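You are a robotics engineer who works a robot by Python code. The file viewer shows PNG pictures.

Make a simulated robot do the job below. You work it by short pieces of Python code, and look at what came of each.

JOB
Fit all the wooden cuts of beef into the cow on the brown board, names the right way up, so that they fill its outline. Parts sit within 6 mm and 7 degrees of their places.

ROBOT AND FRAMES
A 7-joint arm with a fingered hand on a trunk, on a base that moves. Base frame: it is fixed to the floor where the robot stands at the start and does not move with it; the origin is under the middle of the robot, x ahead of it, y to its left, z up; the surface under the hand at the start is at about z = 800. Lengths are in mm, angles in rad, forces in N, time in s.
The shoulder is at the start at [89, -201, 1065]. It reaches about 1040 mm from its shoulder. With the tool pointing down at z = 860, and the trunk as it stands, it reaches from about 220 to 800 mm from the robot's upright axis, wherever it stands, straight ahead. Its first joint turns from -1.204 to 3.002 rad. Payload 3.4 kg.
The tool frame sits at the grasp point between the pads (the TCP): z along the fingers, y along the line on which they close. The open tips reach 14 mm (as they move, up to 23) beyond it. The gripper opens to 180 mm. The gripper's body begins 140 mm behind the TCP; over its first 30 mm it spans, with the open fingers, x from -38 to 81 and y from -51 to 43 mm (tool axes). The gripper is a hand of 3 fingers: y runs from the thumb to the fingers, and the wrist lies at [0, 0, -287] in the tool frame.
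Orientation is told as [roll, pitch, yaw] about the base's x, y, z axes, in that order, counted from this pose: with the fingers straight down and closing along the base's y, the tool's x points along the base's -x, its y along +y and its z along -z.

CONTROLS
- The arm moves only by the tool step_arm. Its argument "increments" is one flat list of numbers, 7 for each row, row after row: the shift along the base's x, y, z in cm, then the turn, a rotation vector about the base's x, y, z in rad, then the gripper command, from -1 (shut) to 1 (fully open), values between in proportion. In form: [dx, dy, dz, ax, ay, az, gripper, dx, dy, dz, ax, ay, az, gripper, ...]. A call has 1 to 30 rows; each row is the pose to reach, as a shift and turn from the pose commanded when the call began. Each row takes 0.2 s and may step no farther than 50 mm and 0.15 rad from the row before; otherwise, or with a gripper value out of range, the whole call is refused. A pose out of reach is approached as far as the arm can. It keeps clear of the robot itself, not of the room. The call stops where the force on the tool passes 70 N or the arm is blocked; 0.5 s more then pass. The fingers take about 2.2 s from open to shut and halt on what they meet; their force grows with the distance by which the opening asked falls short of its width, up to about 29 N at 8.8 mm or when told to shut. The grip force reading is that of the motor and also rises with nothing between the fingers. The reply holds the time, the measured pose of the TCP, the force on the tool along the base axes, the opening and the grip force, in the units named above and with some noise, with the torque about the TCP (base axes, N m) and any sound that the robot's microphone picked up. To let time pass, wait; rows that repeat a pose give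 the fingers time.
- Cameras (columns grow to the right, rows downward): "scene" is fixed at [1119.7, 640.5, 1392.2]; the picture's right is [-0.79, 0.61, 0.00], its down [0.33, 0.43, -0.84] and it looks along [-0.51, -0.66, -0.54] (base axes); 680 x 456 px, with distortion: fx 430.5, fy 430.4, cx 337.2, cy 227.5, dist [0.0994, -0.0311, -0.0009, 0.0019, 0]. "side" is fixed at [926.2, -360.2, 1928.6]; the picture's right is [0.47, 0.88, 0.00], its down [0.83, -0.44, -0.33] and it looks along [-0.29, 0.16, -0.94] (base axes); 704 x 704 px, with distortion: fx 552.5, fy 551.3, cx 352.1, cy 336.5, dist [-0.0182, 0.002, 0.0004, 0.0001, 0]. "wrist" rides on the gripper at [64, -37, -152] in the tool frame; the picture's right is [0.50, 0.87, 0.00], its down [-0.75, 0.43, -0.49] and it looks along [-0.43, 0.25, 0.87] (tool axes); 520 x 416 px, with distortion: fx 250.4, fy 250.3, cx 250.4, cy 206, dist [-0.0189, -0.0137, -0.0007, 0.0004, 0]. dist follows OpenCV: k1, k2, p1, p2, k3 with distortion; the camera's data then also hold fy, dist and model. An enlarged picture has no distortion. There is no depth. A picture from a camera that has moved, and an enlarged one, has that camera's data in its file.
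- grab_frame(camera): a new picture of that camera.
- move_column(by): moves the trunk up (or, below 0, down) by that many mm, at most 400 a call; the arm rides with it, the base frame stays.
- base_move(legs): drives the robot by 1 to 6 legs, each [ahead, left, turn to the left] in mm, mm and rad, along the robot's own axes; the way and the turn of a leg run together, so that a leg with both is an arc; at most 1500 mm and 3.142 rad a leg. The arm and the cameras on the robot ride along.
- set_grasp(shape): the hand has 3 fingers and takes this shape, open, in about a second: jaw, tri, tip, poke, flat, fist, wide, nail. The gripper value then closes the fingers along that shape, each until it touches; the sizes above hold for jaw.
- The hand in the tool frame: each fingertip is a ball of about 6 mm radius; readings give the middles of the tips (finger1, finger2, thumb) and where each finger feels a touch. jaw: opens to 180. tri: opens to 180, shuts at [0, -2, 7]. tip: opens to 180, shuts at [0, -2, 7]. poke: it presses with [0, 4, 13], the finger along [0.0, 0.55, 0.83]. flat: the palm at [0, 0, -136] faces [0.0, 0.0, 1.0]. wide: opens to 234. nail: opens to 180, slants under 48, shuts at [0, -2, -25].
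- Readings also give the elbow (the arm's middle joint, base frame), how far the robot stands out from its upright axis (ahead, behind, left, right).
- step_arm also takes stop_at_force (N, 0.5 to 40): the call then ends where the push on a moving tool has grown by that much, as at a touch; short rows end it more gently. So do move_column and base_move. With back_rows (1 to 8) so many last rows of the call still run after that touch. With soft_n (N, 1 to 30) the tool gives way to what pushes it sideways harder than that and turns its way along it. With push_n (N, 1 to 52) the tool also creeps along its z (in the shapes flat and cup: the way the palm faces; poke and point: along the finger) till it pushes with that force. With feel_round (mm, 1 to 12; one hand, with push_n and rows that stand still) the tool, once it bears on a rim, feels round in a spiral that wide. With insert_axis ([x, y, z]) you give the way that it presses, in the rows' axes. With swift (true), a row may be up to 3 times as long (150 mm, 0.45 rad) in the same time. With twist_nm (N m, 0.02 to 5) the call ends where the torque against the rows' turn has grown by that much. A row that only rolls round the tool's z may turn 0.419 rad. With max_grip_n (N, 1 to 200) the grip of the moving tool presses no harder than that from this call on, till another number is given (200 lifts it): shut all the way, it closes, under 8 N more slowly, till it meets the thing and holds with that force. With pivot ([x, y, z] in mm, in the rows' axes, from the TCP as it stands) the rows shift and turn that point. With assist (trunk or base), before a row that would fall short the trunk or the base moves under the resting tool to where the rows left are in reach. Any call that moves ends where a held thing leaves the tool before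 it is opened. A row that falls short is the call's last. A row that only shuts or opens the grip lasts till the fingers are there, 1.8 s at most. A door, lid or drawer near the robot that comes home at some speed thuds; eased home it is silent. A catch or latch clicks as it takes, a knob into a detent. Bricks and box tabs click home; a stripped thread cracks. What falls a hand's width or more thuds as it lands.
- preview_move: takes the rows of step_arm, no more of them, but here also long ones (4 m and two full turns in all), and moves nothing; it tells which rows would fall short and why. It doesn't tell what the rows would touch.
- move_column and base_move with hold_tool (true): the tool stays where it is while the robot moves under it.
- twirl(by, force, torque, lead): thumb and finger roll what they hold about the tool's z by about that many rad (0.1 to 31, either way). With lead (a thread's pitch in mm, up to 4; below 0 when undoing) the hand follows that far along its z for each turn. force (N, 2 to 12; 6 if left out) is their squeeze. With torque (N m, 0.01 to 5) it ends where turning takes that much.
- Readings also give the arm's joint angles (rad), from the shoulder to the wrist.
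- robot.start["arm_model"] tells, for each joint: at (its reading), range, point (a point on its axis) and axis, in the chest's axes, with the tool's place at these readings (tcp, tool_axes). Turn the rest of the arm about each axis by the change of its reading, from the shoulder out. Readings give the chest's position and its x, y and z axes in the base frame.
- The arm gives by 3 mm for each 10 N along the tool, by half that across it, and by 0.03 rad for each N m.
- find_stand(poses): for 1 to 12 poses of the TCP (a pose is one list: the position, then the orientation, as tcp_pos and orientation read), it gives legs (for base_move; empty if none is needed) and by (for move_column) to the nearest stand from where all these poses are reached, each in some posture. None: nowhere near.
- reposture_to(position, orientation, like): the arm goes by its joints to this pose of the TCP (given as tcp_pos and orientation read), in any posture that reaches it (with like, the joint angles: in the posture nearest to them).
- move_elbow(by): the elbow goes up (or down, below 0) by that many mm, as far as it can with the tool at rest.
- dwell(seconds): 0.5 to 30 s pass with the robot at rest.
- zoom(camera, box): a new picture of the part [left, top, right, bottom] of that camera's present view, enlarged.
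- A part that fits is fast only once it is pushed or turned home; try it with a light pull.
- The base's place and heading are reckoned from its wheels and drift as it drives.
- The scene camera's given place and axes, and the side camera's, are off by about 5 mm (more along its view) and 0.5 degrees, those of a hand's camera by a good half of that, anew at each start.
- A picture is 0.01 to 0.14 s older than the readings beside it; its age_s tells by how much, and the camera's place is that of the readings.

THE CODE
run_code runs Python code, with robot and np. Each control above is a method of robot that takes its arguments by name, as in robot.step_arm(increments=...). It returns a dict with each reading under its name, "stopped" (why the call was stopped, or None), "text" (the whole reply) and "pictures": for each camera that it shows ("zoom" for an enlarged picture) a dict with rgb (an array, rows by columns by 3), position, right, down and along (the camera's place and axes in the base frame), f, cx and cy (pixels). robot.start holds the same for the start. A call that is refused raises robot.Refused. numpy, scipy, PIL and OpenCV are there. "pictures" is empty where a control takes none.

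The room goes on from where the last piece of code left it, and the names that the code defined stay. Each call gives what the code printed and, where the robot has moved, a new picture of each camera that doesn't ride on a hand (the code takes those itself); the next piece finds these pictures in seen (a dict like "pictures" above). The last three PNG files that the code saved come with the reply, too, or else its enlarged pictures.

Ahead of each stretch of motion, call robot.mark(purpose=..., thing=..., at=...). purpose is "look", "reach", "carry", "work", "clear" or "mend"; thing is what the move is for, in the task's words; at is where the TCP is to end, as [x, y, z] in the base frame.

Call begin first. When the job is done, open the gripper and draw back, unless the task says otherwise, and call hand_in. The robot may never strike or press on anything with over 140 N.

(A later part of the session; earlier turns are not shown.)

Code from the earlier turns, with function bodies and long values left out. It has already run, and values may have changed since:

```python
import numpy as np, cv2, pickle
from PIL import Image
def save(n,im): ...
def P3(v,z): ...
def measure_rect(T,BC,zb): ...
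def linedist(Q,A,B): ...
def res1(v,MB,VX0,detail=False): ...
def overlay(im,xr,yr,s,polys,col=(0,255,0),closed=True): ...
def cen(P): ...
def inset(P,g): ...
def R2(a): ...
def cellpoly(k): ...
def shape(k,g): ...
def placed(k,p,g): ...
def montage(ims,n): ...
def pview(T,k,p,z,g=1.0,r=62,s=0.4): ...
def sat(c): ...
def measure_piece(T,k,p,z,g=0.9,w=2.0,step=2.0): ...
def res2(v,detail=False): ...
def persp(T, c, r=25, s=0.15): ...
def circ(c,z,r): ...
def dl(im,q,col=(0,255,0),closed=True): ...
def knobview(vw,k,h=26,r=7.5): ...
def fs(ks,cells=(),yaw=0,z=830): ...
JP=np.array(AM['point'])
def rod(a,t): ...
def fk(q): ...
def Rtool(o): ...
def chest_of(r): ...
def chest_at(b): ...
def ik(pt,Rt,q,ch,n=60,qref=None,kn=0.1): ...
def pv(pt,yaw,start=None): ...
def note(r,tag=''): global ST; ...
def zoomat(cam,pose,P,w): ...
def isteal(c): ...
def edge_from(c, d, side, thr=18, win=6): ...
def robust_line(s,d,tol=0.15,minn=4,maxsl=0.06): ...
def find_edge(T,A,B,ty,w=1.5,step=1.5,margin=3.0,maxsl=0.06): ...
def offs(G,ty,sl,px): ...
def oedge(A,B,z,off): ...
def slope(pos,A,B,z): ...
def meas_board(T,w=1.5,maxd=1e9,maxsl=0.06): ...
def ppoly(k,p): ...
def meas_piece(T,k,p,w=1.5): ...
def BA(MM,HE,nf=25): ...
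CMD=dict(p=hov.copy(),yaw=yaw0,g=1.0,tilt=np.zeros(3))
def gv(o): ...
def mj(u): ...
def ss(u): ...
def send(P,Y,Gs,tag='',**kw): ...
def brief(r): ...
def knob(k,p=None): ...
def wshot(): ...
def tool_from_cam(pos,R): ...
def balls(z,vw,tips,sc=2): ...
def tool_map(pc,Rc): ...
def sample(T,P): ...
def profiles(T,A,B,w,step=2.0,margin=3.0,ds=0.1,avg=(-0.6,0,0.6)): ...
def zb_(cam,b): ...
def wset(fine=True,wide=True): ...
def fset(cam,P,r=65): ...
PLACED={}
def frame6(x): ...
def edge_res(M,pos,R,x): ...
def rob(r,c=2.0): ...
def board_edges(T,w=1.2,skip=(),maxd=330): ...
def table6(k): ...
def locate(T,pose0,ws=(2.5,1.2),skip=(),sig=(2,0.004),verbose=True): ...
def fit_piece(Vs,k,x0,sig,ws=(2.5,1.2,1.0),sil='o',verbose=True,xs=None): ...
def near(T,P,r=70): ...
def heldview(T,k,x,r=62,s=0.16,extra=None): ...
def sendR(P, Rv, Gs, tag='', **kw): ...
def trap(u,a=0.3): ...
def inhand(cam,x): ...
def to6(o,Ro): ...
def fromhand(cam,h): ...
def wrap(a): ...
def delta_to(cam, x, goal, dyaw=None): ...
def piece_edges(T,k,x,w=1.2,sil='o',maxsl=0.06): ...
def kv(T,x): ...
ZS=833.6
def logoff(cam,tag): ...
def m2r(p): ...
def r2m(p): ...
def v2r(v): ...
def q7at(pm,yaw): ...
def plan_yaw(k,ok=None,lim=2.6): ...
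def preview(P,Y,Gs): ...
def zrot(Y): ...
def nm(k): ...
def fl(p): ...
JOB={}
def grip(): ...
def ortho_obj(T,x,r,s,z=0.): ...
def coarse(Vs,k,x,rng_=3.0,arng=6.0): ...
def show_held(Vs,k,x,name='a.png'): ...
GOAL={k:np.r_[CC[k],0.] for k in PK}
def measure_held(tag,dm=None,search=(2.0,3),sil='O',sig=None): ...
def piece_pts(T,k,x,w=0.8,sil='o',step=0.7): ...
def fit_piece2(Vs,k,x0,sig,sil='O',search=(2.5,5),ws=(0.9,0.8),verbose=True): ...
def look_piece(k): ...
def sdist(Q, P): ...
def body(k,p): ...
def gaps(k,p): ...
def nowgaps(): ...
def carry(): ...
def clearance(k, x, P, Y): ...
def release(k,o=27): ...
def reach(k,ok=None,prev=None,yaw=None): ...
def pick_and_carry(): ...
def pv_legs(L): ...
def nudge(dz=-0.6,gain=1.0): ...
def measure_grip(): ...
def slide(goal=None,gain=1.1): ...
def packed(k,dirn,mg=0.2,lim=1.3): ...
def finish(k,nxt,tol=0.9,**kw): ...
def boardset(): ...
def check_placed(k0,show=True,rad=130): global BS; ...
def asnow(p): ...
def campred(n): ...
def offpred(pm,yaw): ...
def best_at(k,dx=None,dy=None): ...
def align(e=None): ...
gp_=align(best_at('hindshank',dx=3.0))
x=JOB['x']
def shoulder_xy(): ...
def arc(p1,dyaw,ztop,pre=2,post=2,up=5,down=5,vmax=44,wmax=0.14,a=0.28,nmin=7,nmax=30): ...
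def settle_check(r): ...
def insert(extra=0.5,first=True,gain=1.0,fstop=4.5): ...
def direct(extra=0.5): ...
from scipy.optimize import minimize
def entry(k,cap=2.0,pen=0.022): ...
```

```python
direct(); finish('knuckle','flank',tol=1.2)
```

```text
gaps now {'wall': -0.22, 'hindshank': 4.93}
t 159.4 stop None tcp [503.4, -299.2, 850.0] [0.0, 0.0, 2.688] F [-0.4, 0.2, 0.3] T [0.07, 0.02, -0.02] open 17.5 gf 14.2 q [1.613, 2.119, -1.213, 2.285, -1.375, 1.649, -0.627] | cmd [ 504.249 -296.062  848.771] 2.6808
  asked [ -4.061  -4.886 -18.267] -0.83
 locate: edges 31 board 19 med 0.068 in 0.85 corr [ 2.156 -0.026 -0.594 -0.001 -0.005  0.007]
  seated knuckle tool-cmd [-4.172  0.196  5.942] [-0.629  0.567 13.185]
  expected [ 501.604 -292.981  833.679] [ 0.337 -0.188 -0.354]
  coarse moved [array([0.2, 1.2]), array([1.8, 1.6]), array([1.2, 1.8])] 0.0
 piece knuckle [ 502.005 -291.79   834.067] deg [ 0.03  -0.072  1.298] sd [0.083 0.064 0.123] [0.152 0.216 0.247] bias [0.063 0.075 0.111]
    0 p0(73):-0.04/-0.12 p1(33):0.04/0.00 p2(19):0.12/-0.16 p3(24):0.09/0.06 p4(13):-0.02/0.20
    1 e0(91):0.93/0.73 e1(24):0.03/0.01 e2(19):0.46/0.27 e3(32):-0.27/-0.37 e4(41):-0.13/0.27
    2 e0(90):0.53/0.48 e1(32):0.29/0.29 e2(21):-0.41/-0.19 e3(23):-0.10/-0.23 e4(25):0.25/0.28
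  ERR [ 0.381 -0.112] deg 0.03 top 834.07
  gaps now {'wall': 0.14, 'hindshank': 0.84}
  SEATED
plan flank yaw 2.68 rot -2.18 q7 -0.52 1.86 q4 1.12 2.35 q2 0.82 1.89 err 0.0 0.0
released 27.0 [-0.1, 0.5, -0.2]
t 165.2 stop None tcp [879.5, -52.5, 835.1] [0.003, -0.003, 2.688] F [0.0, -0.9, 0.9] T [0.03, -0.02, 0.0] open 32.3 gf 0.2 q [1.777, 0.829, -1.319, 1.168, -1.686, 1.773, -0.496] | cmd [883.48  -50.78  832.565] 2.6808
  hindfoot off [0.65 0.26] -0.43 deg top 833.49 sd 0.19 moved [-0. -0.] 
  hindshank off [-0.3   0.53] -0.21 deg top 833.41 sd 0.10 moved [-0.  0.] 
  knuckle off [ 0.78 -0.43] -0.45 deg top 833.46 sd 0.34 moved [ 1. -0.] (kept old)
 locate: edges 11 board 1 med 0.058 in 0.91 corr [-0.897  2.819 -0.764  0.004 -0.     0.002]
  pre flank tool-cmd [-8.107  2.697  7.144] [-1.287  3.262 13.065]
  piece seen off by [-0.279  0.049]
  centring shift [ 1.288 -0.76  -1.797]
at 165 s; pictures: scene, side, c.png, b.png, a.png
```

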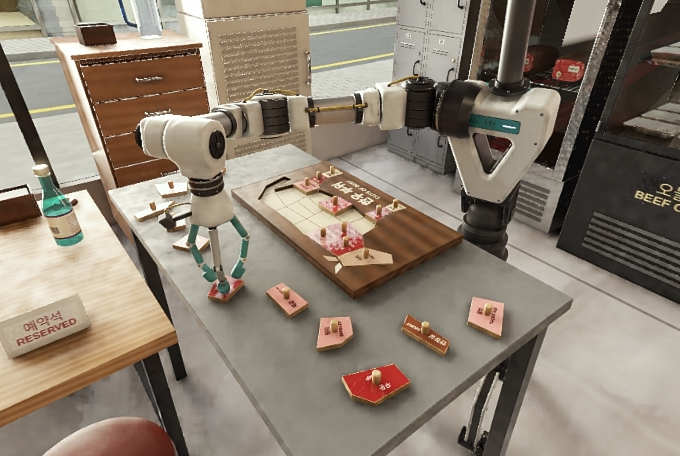

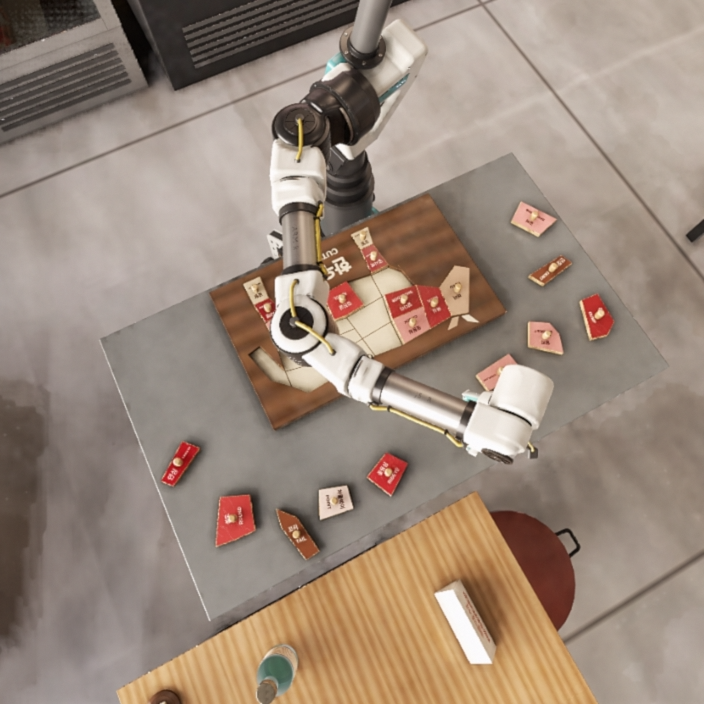

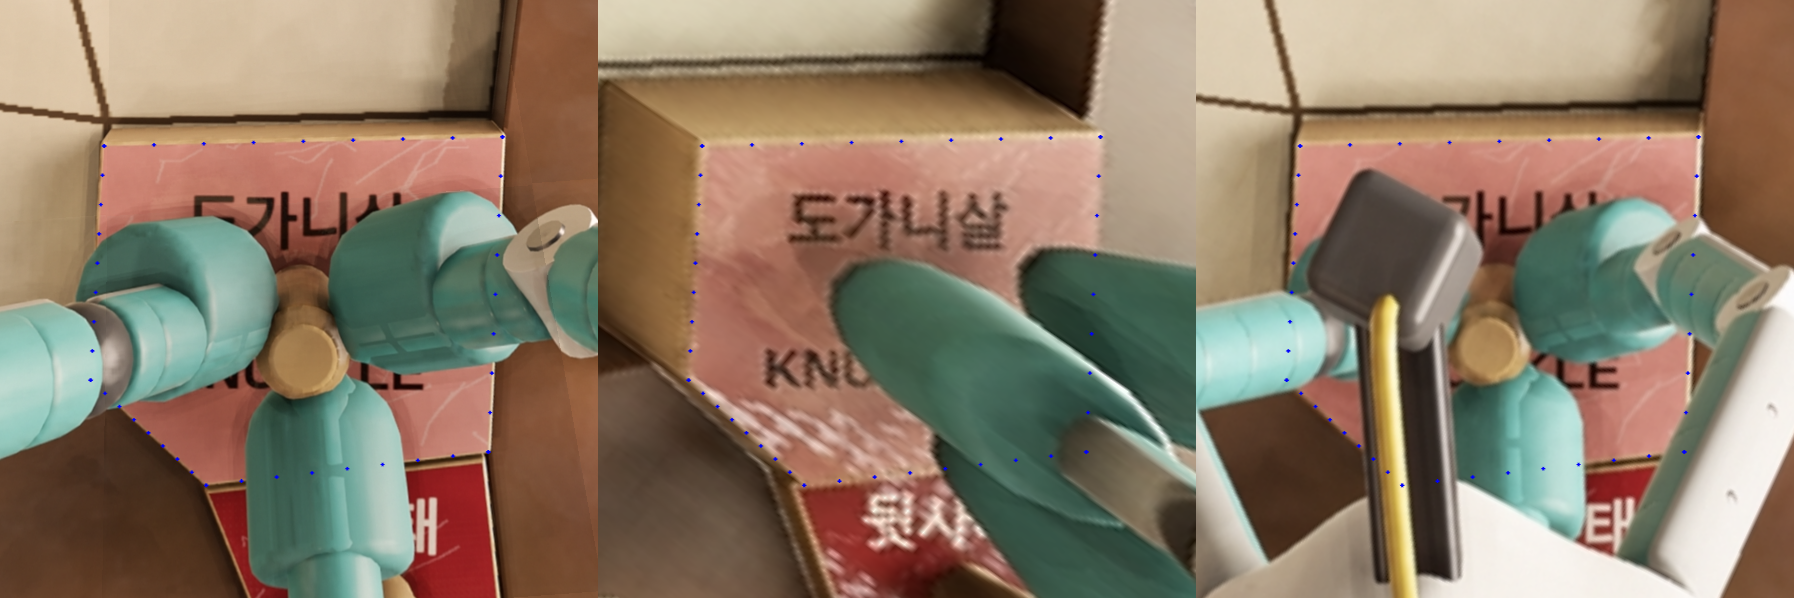

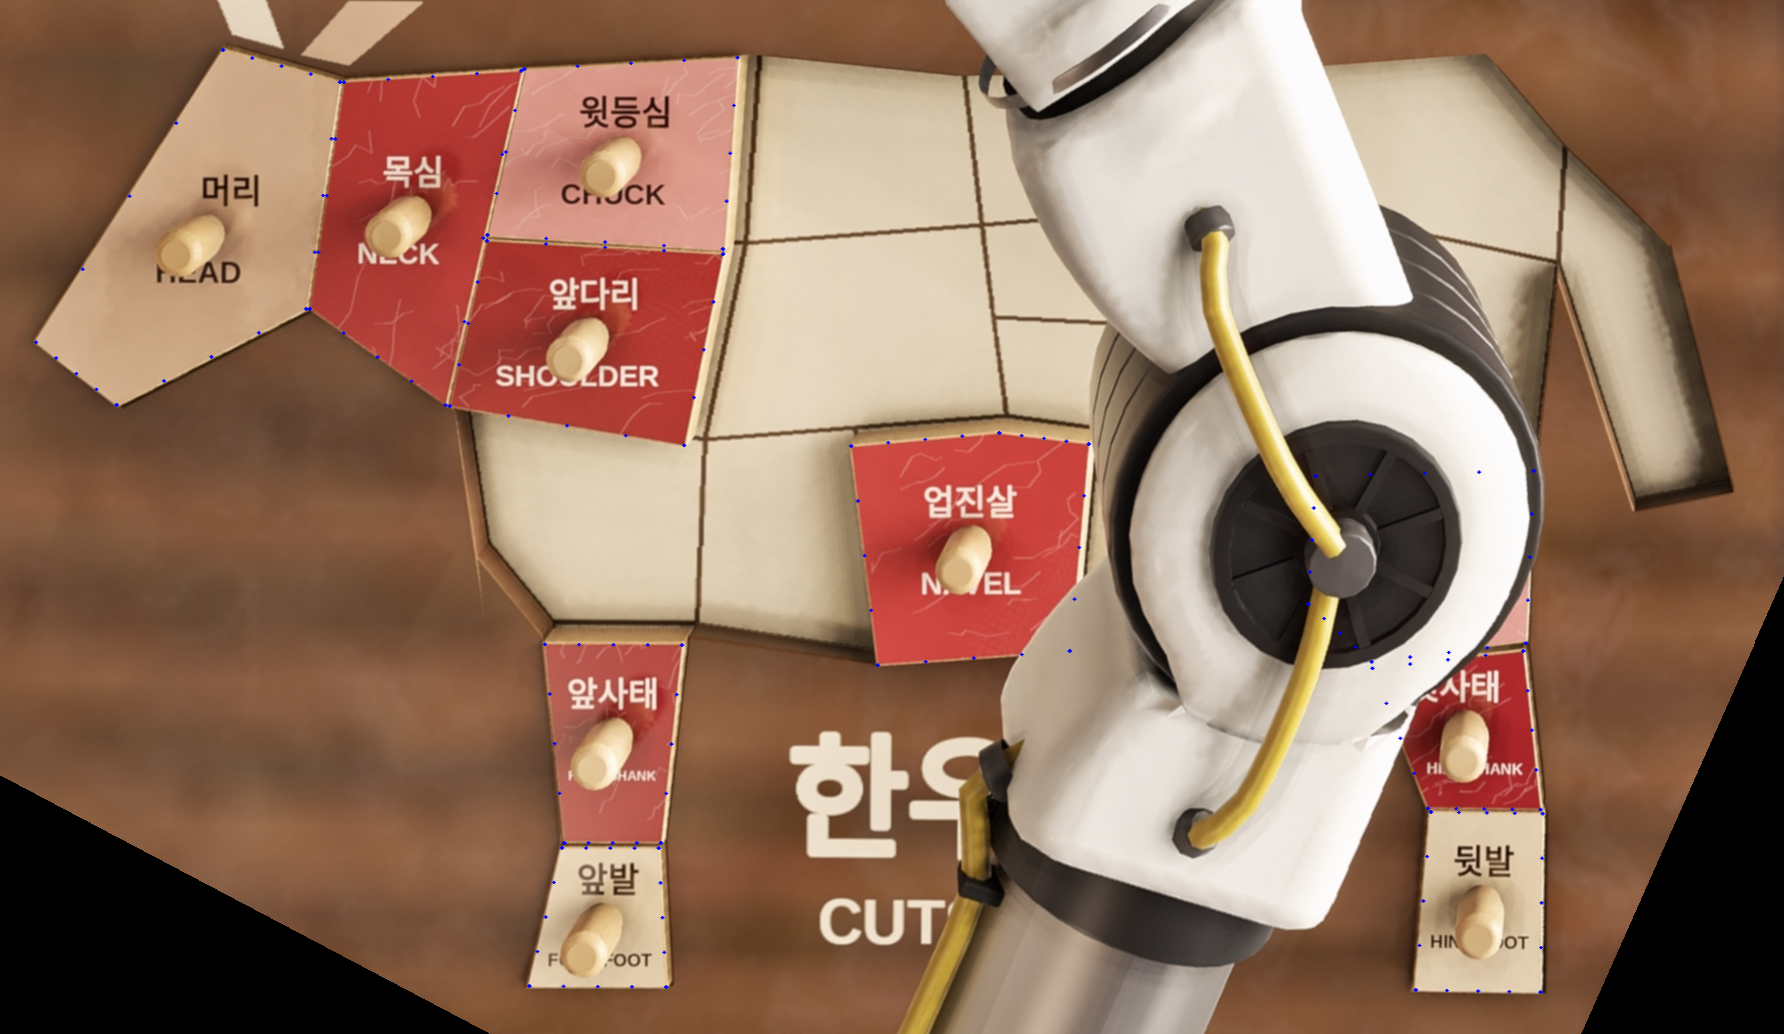

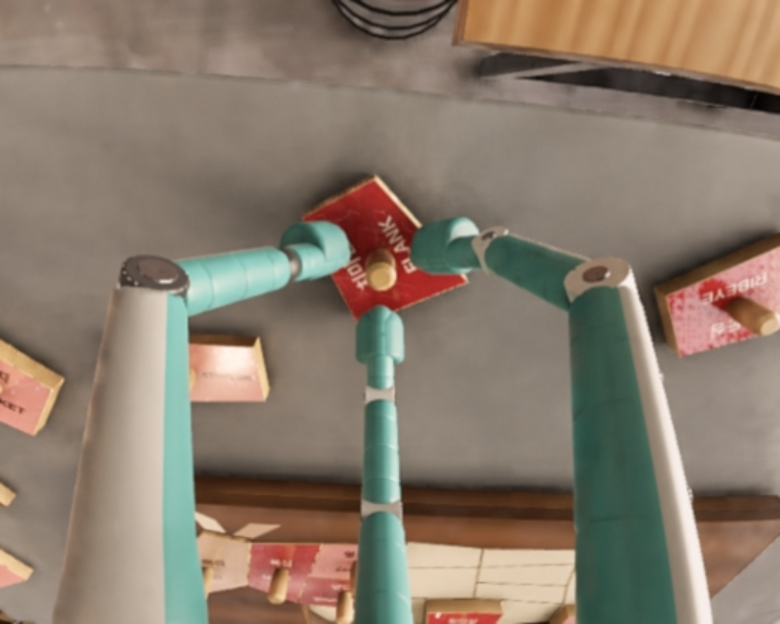

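```python
packed('flank',(-1,0),mg=0.25,lim=0.5); pick_and_carry()
```

```text
goal flank [-0.364  0.058] -0.01
t 166.9 stop None tcp [881.8, -53.2, 833.7] [0.002, -0.003, 2.688] F [0.5, -0.4, -0.1] T [-0.02, 0.02, 0.0] open 16.6 gf 14.9 q [1.775, 0.827, -1.319, 1.162, -1.688, 1.77, -0.499] | cmd [884.764 -51.548 830.768] 2.6808
  touch [[6.9, 4.0, 6.1], [-5.4, 3.1, 7.0], [1.2, -6.9, 5.3]]
 locate: edges 7 board 1 med 0.028 in 1.0 corr [ 0.129 -0.185 -0.231 -0.    -0.    -0.001]
  grip flank tool-cmd [-7.831  2.612  7.258] [-0.943  3.367 13.564]
  coarse moved [array([ 0.3, -0.8]), array([ 0.2, -2. ]), array([ 1.4, -2.4])] 0.0
 piece flank [877.578 -48.877 817.433] deg [124.611   1.018   0.37 ] sd [0.051 0.042 0.085] [0.084 0.169 0.144] bias [ 0.019 -0.099 -0.017]
    0 O0(41):0.03/0.01 p0(37):-0.08/-0.06 p1(48):0.05/0.05 p2(43):0.01/-0.02 O3(49):0.06/0.05 p3(47):-0.06/-0.07
    1 p0(63):0.10/-0.01 p1(33):-0.23/-0.12 O2(47):0.03/0.03 p2(24):-0.10/-0.31 O3(21):0.18/0.14
    2 O0(7):0.20/0.22 p0(8):-0.24/-0.24
  piece in tool [ 0.61  -0.38  20.591] turned by -0.34
  entry offset [ 1.514 -0.366] 0.62 {'wall': 1.23, 'navel': 1.23, 'knuckle': 1.23} | at goal {'wall': 0.25, 'navel': 0.62, 'knuckle': 1.65}
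t 172.7 stop None tcp [509.3, -223.4, 867.5] [0.003, 0.0, 0.52] F [0.3, -0.2, -1.5] T [-0.01, 0.0, 0.01] open 15.6 gf 15.4 q [1.831, 1.855, -1.269, 2.363, -1.346, 1.801, 1.881] | cmd [ 513.385 -221.207  864.315] 0.5166
 locate: edges 37 board 22 med 0.09 in 0.82 corr [ 1.327 -0.122 -0.752  0.002 -0.002  0.001]
  hover flank tool-cmd [-6.557  0.646  6.184] [ 1.622 -0.186  8.951]
  expected [ 506.496 -221.162  849.906] [ 0.349 -0.365 -0.997]
  coarse moved [array([-0.2, -0.8]), array([-0.5, -2. ]), array([-0.2, -0.6])] 3.0
 piece flank [ 506.385 -221.979  850.156] deg [ 3.039  0.745 -1.144] sd [0.033 0.036 0.062] [0.084 0.16  0.178] bias [-0.05  -0.012  0.03 ]
    0 O0(37):-0.15/-0.30 p0(31):0.01/-0.00 p1(48):0.05/0.06 p2(42):-0.05/0.02 O3(41):0.06/0.03 p3(36):-0.04/-0.01
    1 e0(88):0.09/-0.01 O1(11):0.44/0.66 O2(36):-0.19/-0.02 e3(75):-0.24/-0.27
    2 p0(86):0.02/0.01 p1(28):-0.06/0.02 O2(17):-0.04/0.09 p2(22):-0.28/-0.26 O3(19):0.36/0.11 p3(25):-0.11/0.24
  ERR [ 0.125 -1.31 ] deg 3.05 top 850.16
  gaps now {'wall': -1.91, 'navel': 1.15, 'knuckle': -0.37}
at 173 s; pictures: scene, side, c.png, a.png
```

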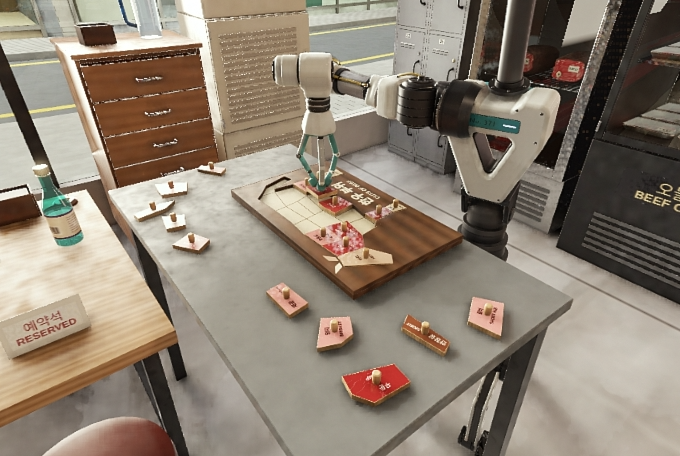

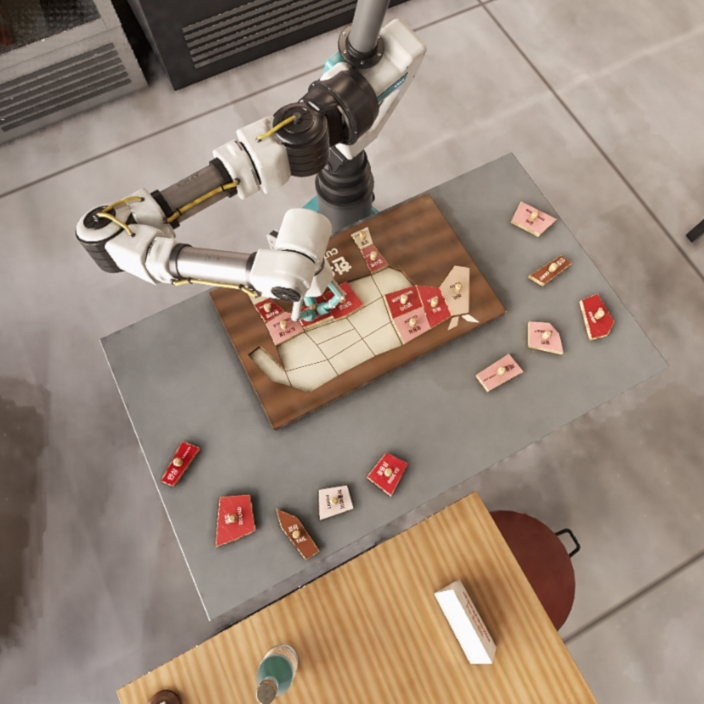

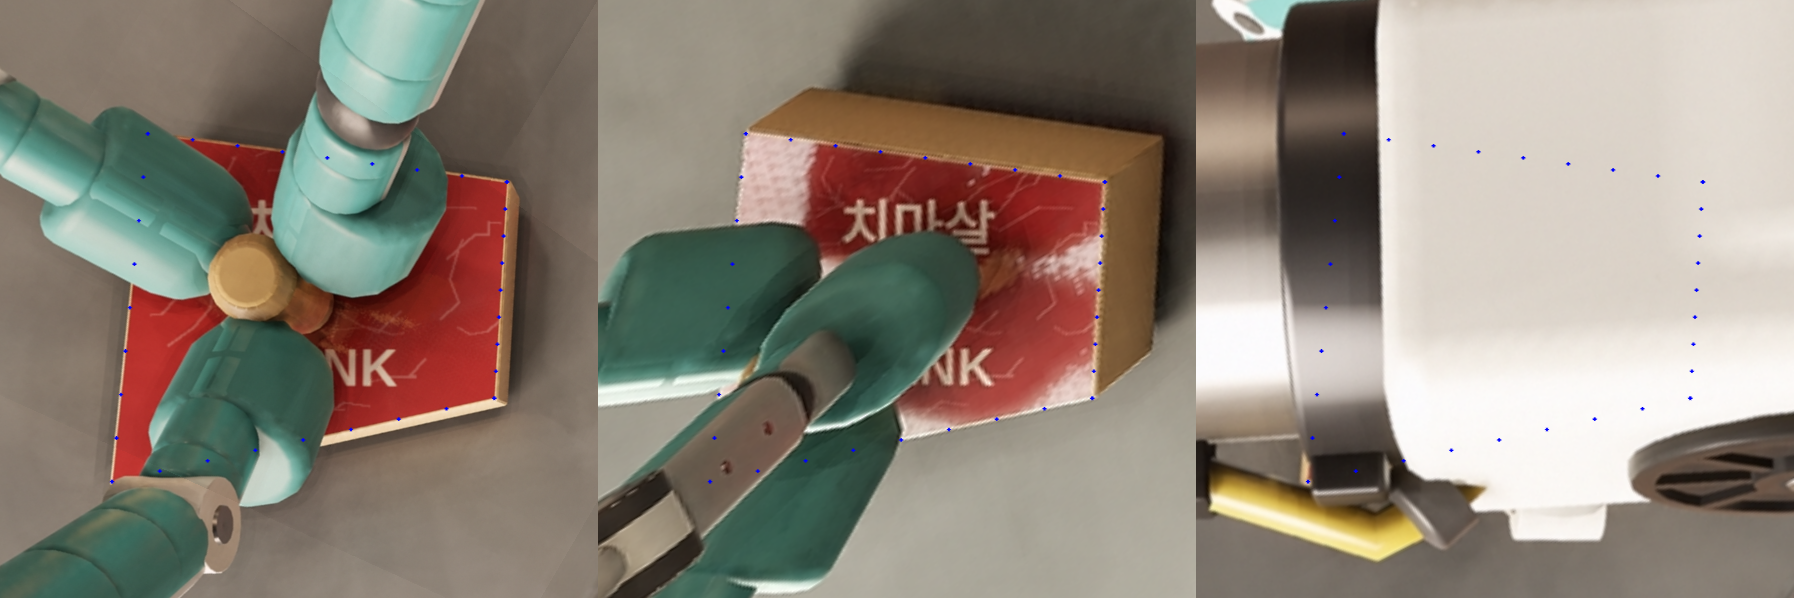

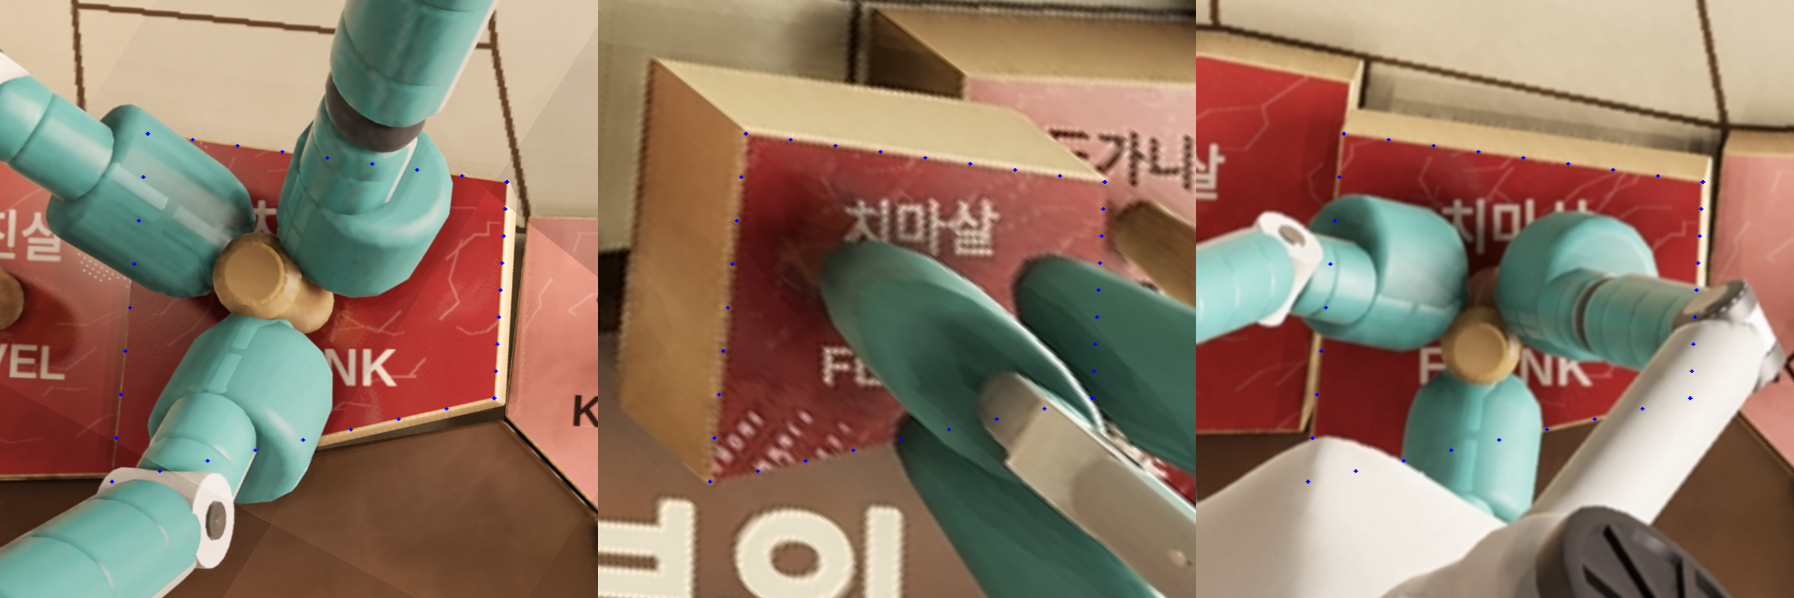

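```python
gp_=align()
if gp_>0.1:
    insert(first=gp_<0.6)
    save('c.png',np.array(Image.open('a.png')))
```

```text
t 173.8 stop None tcp [512.8, -222.1, 862.5] [0.005, 0.002, 0.48] F [-0.5, -0.3, -0.5] T [0.01, 0.01, -0.03] open 15.6 gf 15.1 q [1.817, 1.852, -1.276, 2.358, -1.356, 1.787, 1.92] | cmd [ 514.835 -220.284  860.556] 0.4743
  asked [ 1.444  0.931 -3.758] -2.43
 locate: edges 28 board 17 med 0.259 in 0.48 corr [ 2.197 -1.639  0.586 -0.006 -0.017  0.028]
  mouth flank tool-cmd [-6.394  0.304  5.293] [ 6.096 -4.233 18.881]
  expected [ 508.032 -221.291  845.499] [ 1.18   0.966 -1.394]
  coarse moved [array([0.2, 0. ]), array([0.8, 0.2]), array([0.8, 0.8])] -0.5
 piece flank [ 508.265 -221.053  844.741] deg [ 1.264  1.448 -1.403] sd [0.043 0.045 0.092] [0.099 0.223 0.229] bias [ 0.033 -0.02   0.024]
    0 O0(37):-0.23/-0.31 p0(33):0.04/0.00 p1(48):0.07/0.03 p2(44):-0.00/0.17 O3(37):0.04/-0.02 p3(36):-0.05/-0.06
    1 e0(88):0.54/-0.43 O1(7):2.86/2.33 O2(42):0.65/-0.11 e3(70):-0.57/-0.86
    2 p0(82):0.74/0.11 p1(33):-0.15/-0.61 O2(25):-0.29/-0.09 p2(25):-0.73/-0.50 O3(44):0.85/0.39 p3(32):0.58/0.23
  ERR [ 2.042 -0.287] deg 1.27 top 844.74
  gaps now {'wall': 1.4, 'navel': 0.73, 'knuckle': 1.25}
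t 175.8 stop None tcp [509.5, -223.2, 851.1] [0.003, 0.005, 0.461] F [1.0, 1.2, 0.9] T [-0.01, 0.0, 0.0] open 15.7 gf 15.3 q [1.801, 1.869, -1.297, 2.374, -1.375, 1.756, 1.93] | cmd [ 512.814 -219.985  848.91 ] 0.452
  asked [ -2.023   0.287 -11.646] -1.27
 locate: edges 37 board 24 med 0.097 in 0.8 corr [ 0.846  1.553 -0.714  0.005 -0.008  0.026]
  seated flank tool-cmd [-6.146  0.388  6.301] [ 4.837  3.806 14.401]
  expected [ 506.291 -220.69   834.107] [-0.27   1.341 -0.972]
  coarse moved [array([-0. , -0.4]), array([-0.8,  0.4]), array([-0.6, -0.6])] 0.0
 piece flank [ 506.344 -221.004  834.992] deg [-0.007  0.335 -1.229] sd [0.035 0.044 0.074] [0.096 0.199 0.222] bias [-0.043  0.078 -0.045]
    0 p0(35):-0.01/-0.06 p1(47):0.03/0.02 p2(42):-0.05/0.01 p3(41):-0.06/0.18
    1 e0(88):0.16/-0.10 e1(19):0.30/0.44 e2(37):0.09/-0.06
    2 p0(85):0.03/-0.03 p1(27):-0.04/-0.01 p2(26):-0.16/0.07 p3(32):0.03/0.01
  ERR [ 0.097 -0.393] deg 0.0 top 834.99
  gaps now {'wall': 0.33, 'navel': 0.98, 'knuckle': 1.28}
  NOT SEATED? time_s: 175.8
tcp_pos: [509.5, -223.2, 851.1]
orientation: [0.003, 0.005, 0.461]
contact_force: [1.0, 1.2, 0.9]
torque: [-0.01, 0.0, 0.0]
opening: 15.7
grip_force: 15.3
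shape: jaw
fingertips: [[10.2, 5.3, 5.7], [-7.6, 3.5, 5.8], [-0.2, -10.9, 6.5]]
touch: [[6.7, 3.1, 5.6], [-4.5, 3.0, 6.6], [0.6, -8.0, 5.6]]
joint angles: [1.801, 1.869, -1.297, 2.374, -1.375, 1.756, 1.93]
elbow: [293.9, -496.0, 1073.9]
joints allow a turn about the tool's z of: [1.047, -4.887]
trunk travel left (down, up): [-172.0, 371.0]
robot x, y, heading: [114.6, 55.7, 0.301]
stands out: [376.0, 282.0, 259.0, 657.0]
chest position: [190.1, 68.9, 1066.1]
chest axes: [[0.928, 0.2872, -0.2372], [-0.2943, 0.9557, 0.0058], [0.2283, 0.0645, 0.9714]]
at 176 s; pictures: scene, side, a.png, c.png
```

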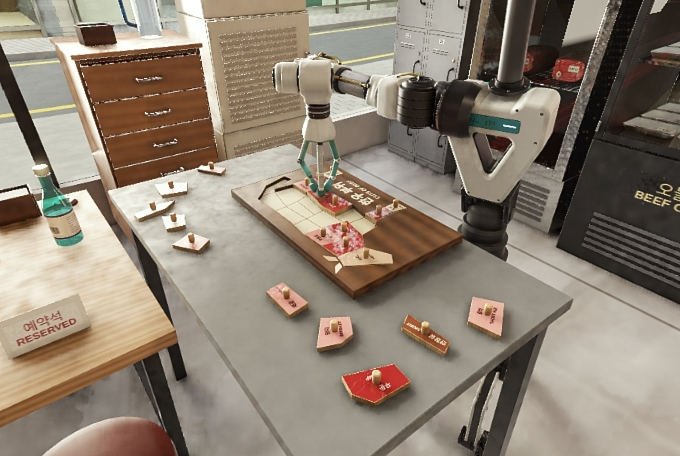

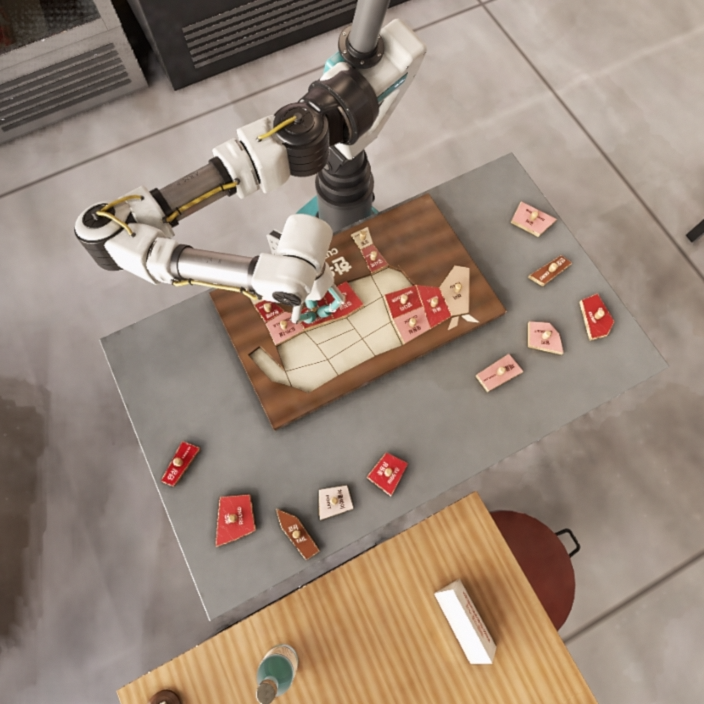

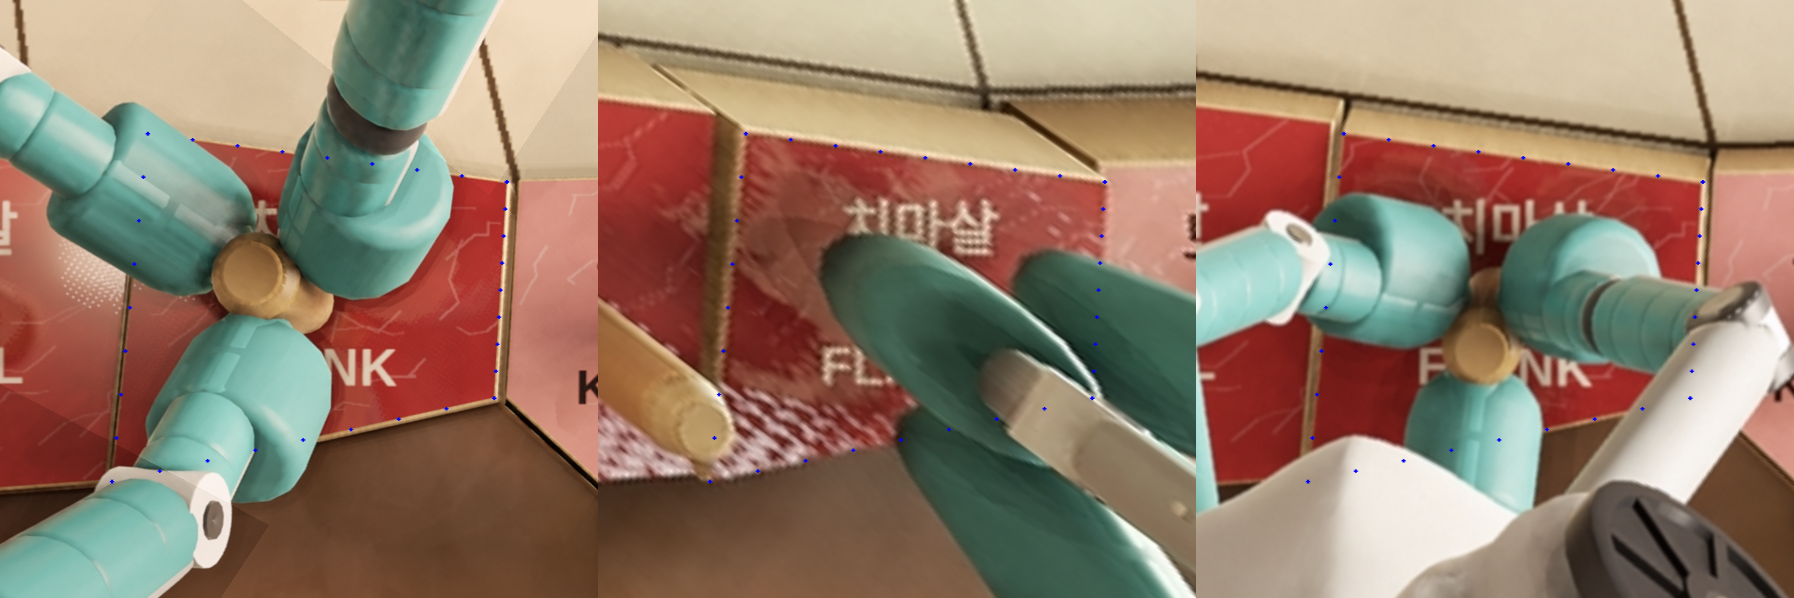

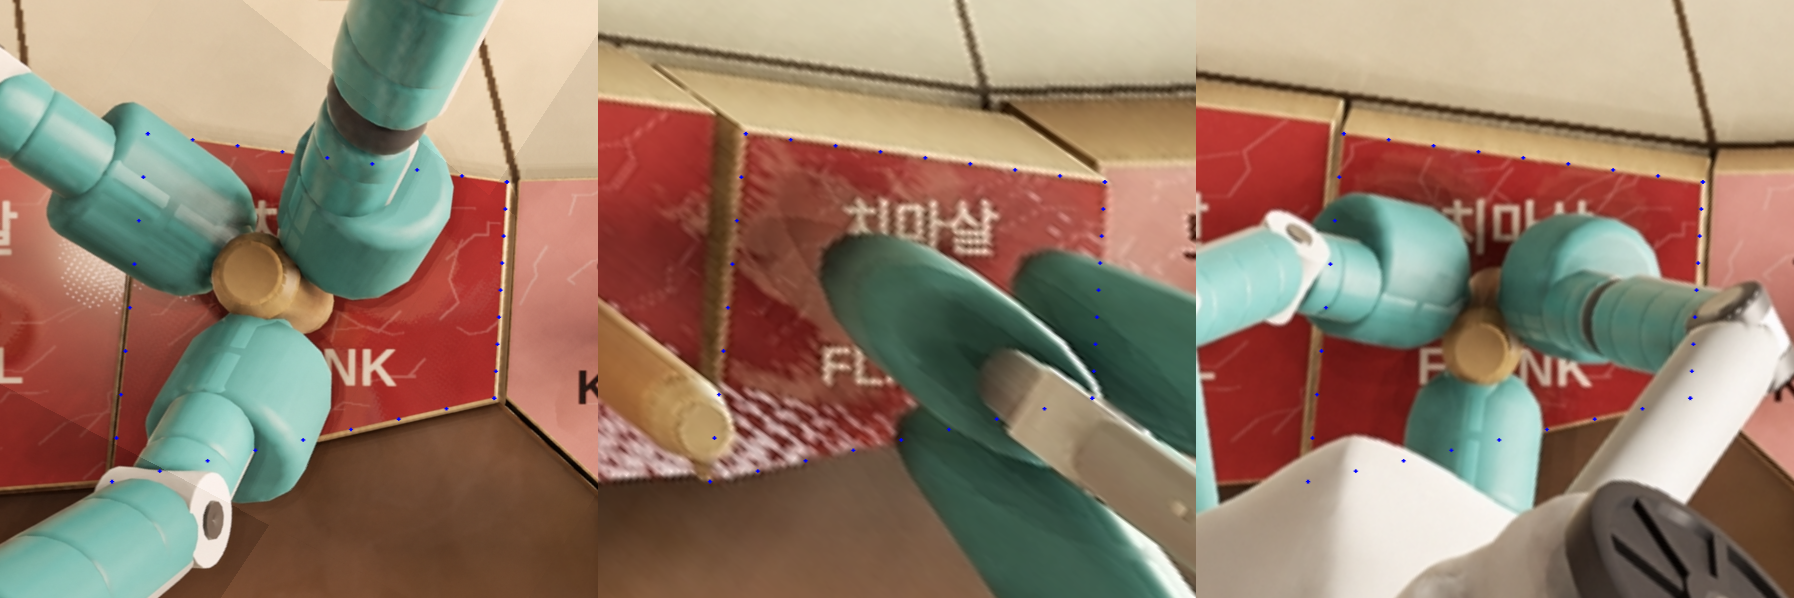

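```python
x=JOB['x']; PLACED['flank']=np.r_[x[:2],ZS,x[3],0,0]; JOB['ok']=True
p0=CMD['p'].copy()
r=sendR([p0+[0,0,-0.9],p0+[0,0,-1.4]],[[0,0,0]]*2,[-1,-1],'seat flank',stop_at_force=4.5); brief(r)
reach('tail',prev='flank')
```

```text
t 176.9 stop None tcp [509.9, -222.5, 849.8] [0.003, 0.005, 0.461] F [2.5, 0.8, 1.0] T [-0.01, 0.0, 0.03] open 15.7 gf 14.7 q [1.799, 1.869, -1.299, 2.375, -1.377, 1.752, 1.932] | cmd [ 512.814 -219.985  847.51 ] 0.452
plan tail yaw 0.45 rot 3.24 q7 0.82 -1.83 q4 0.55 2.0 q2 1.14 2.05 err 0.0 0.0
released 27.6 [-0.1, -0.1, 0.1]
t 182.9 stop None tcp [886.4, -456.8, 833.3] [0.003, 0.003, 0.461] F [0.7, -0.5, -0.3] T [0.04, 0.01, -0.02] open 33.3 gf 0.0 q [1.785, 1.168, -1.21, 0.613, -1.862, 1.756, 0.824] | cmd [ 889.735 -454.712  831.41 ] 0.452
  navel off [ 0.02 -0.28] 0.66 deg top 833.37 sd 0.07 moved [-0. -0.] 
  hindshank off [-0.31  0.52] -0.26 deg top 833.41 sd 0.09 moved [-0. -0.] 
  knuckle off [ 0.71 -0.52] -0.02 deg top 833.46 sd 0.14 moved [ 0.9 -0.1] 
  flank off [-0.35 -0.15] 0.01 deg top 833.64 sd 0.09 moved [0.1 0.2] 
 locate: edges 16 board 1 med 0.046 in 0.94 corr [ 0.967 -0.375 -0.089  0.     0.002  0.   ]
  pre tail tool-cmd [-6.779  5.14   6.378] [ 4.692  3.715 14.64 ]
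  piece seen off by [-0.358  0.438]
  centring shift [0.908 0.077 0.125]
at 183 s; pictures: scene, side, b.png, a.png
```

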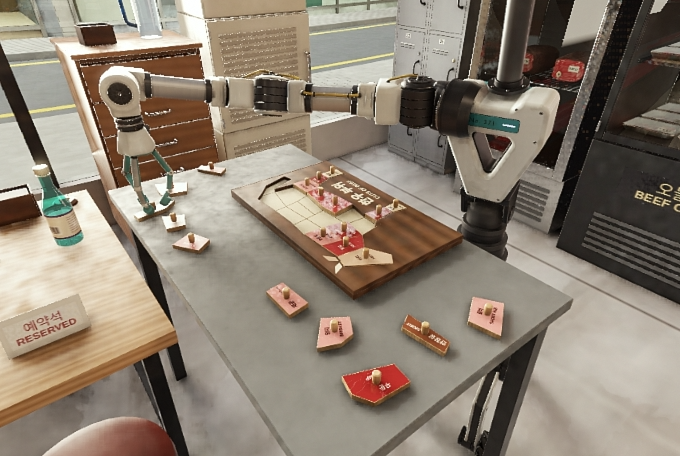

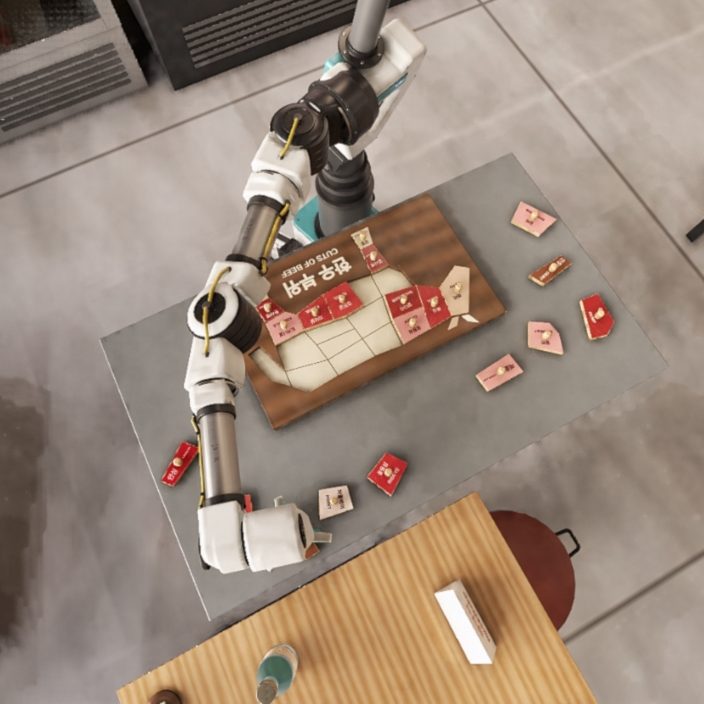

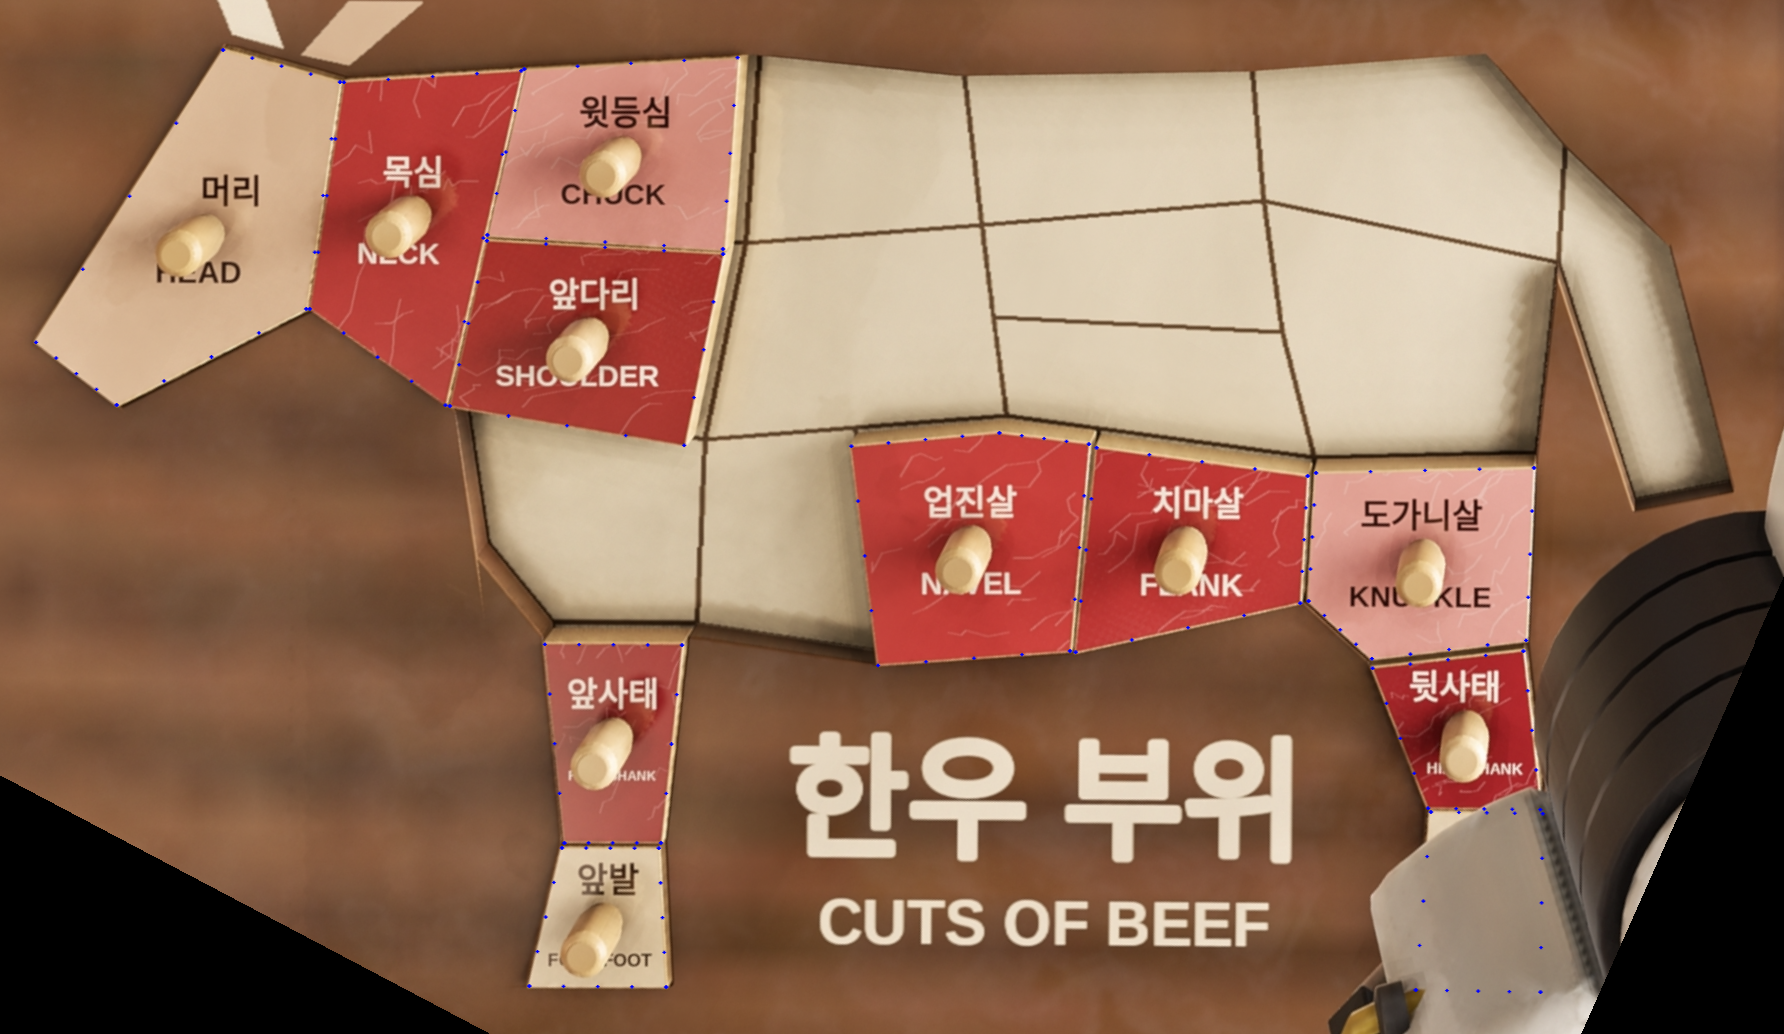

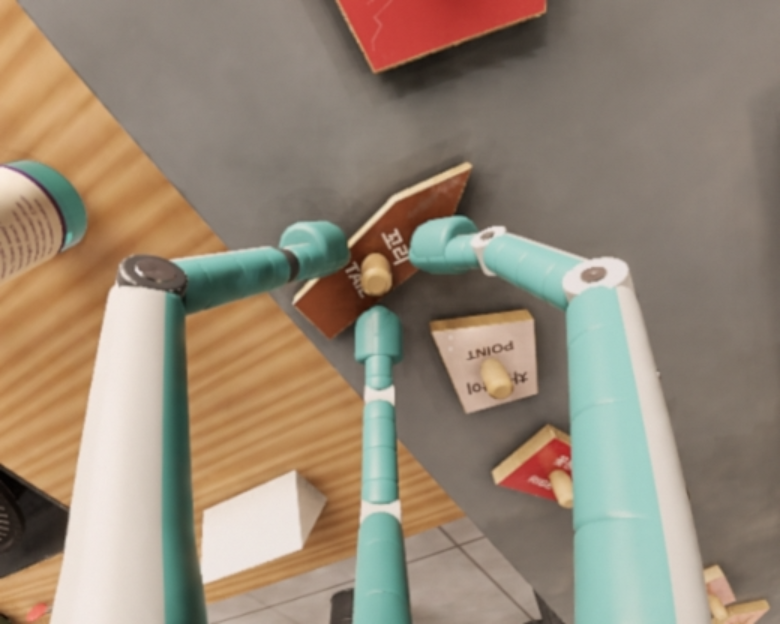

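```python
packed('tail',(-0.3,0),mg=0.3,lim=0.5); pick_and_carry()
```

```text
goal tail [-0.144  0.007] -0.0
t 185.1 stop None tcp [887.0, -456.0, 833.6] [0.003, 0.003, 0.461] F [-0.9, 0.7, 0.2] T [0.03, 0.0, 0.01] open 20.8 gf 15.1 q [1.787, 1.164, -1.21, 0.606, -1.864, 1.756, 0.82] | cmd [ 890.643 -454.64   831.41 ] 0.452
  touch [[4.1, 2.1, 5.4], [-4.8, 2.7, 3.3], [-0.9, -9.5, 5.0]]
 locate: edges 10 board 1 med 0.05 in 1.0 corr [ 0.028 -0.105 -0.131 -0.001 -0.     0.   ]
  grip tail tool-cmd [-6.789  5.077  6.484] [ 5.073  3.172 14.352]
  coarse moved [array([ 2.5, -2.9]), array([ 1.1, -3.6]), array([ 1.2, -1.6])] 3.5
 piece tail [ 886.555 -452.608  817.446] deg [179.576   1.371  -0.93 ] sd [0.071 0.046 0.091] [0.104 0.319 0.159] bias [0.241 0.221 0.01 ]
    0 O1(6):-0.02/-0.03 p1(18):0.20/-0.01 O2(19):0.03/-0.19 p2(38):0.22/-0.19 p3(22):0.24/0.01 p4(47):0.11/-0.39
    1 e0(56):0.18/0.07 e1(82):-0.35/-0.03 e2(36):0.50/0.14 O3(47):0.52/0.59
    2 p1(27):0.30/-0.01 p2(38):0.39/-0.06 O3(14):0.12/-0.10 p3(15):-0.06/-0.37
  piece in tool [-1.055 -4.056 20.424] turned by 5.33
  entry offset [ 0.151 -0.004] 0.01 {'wall': 0.6} | at goal {'wall': 0.46}
t 192.1 stop None tcp [568.0, -364.2, 868.6] [0.003, -0.003, -2.677] F [0.4, -0.6, -0.1] T [-0.02, 0.0, 0.02] open 20.6 gf 15.1 q [1.552, 2.028, -1.147, 1.997, -1.398, 1.698, -1.733] | cmd [ 572.111 -360.881  864.865] 3.6011
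 locate: edges 21 board 9 med 0.056 in 0.93 corr [-0.602  2.293 -2.04   0.006 -0.001  0.   ]
  hover tail tool-cmd [-4.46   1.946  7.584] [-1.995  1.785 10.321]
  expected [ 564.837 -355.837  852.024] [-0.22  -1.2    1.211]
  coarse moved [array([-0.6, -0.6]), array([-0.9, -1.8]), array([-1.4, -0.1])] -2.5
 piece tail [ 564.121 -355.936  853.163] deg [-2.398 -1.055 -0.186] sd [0.074 0.05  0.096] [0.043 0.292 0.139] bias [-0.005 -0.104  0.1  ]
    0 O0(49):0.07/0.06 p0(47):0.00/-0.01 O1(26):0.04/0.03 p1(26):-0.02/-0.05 O2(38):0.10/0.02 p2(38):-0.01/-0.10 p3(49):-0.07/-0.02 p4(46):-0.03/-0.01
    1 O0(37):-0.40/-0.32 O1(12):-0.35/0.24 O2(19):0.17/0.02 e3(44):0.59/0.84 e4(24):-0.41/-0.44
    2 p0(38):-0.02/-0.03 p1(7):-0.74/-0.12 O3(32):0.24/0.20 p3(31):-0.04/0.01 p4(44):0.02/0.05
  ERR [-1.161  0.294] deg -2.4 top 853.16
  gaps now {'wall': -1.96}
at 192 s; pictures: scene, side, c.png, a.png
```

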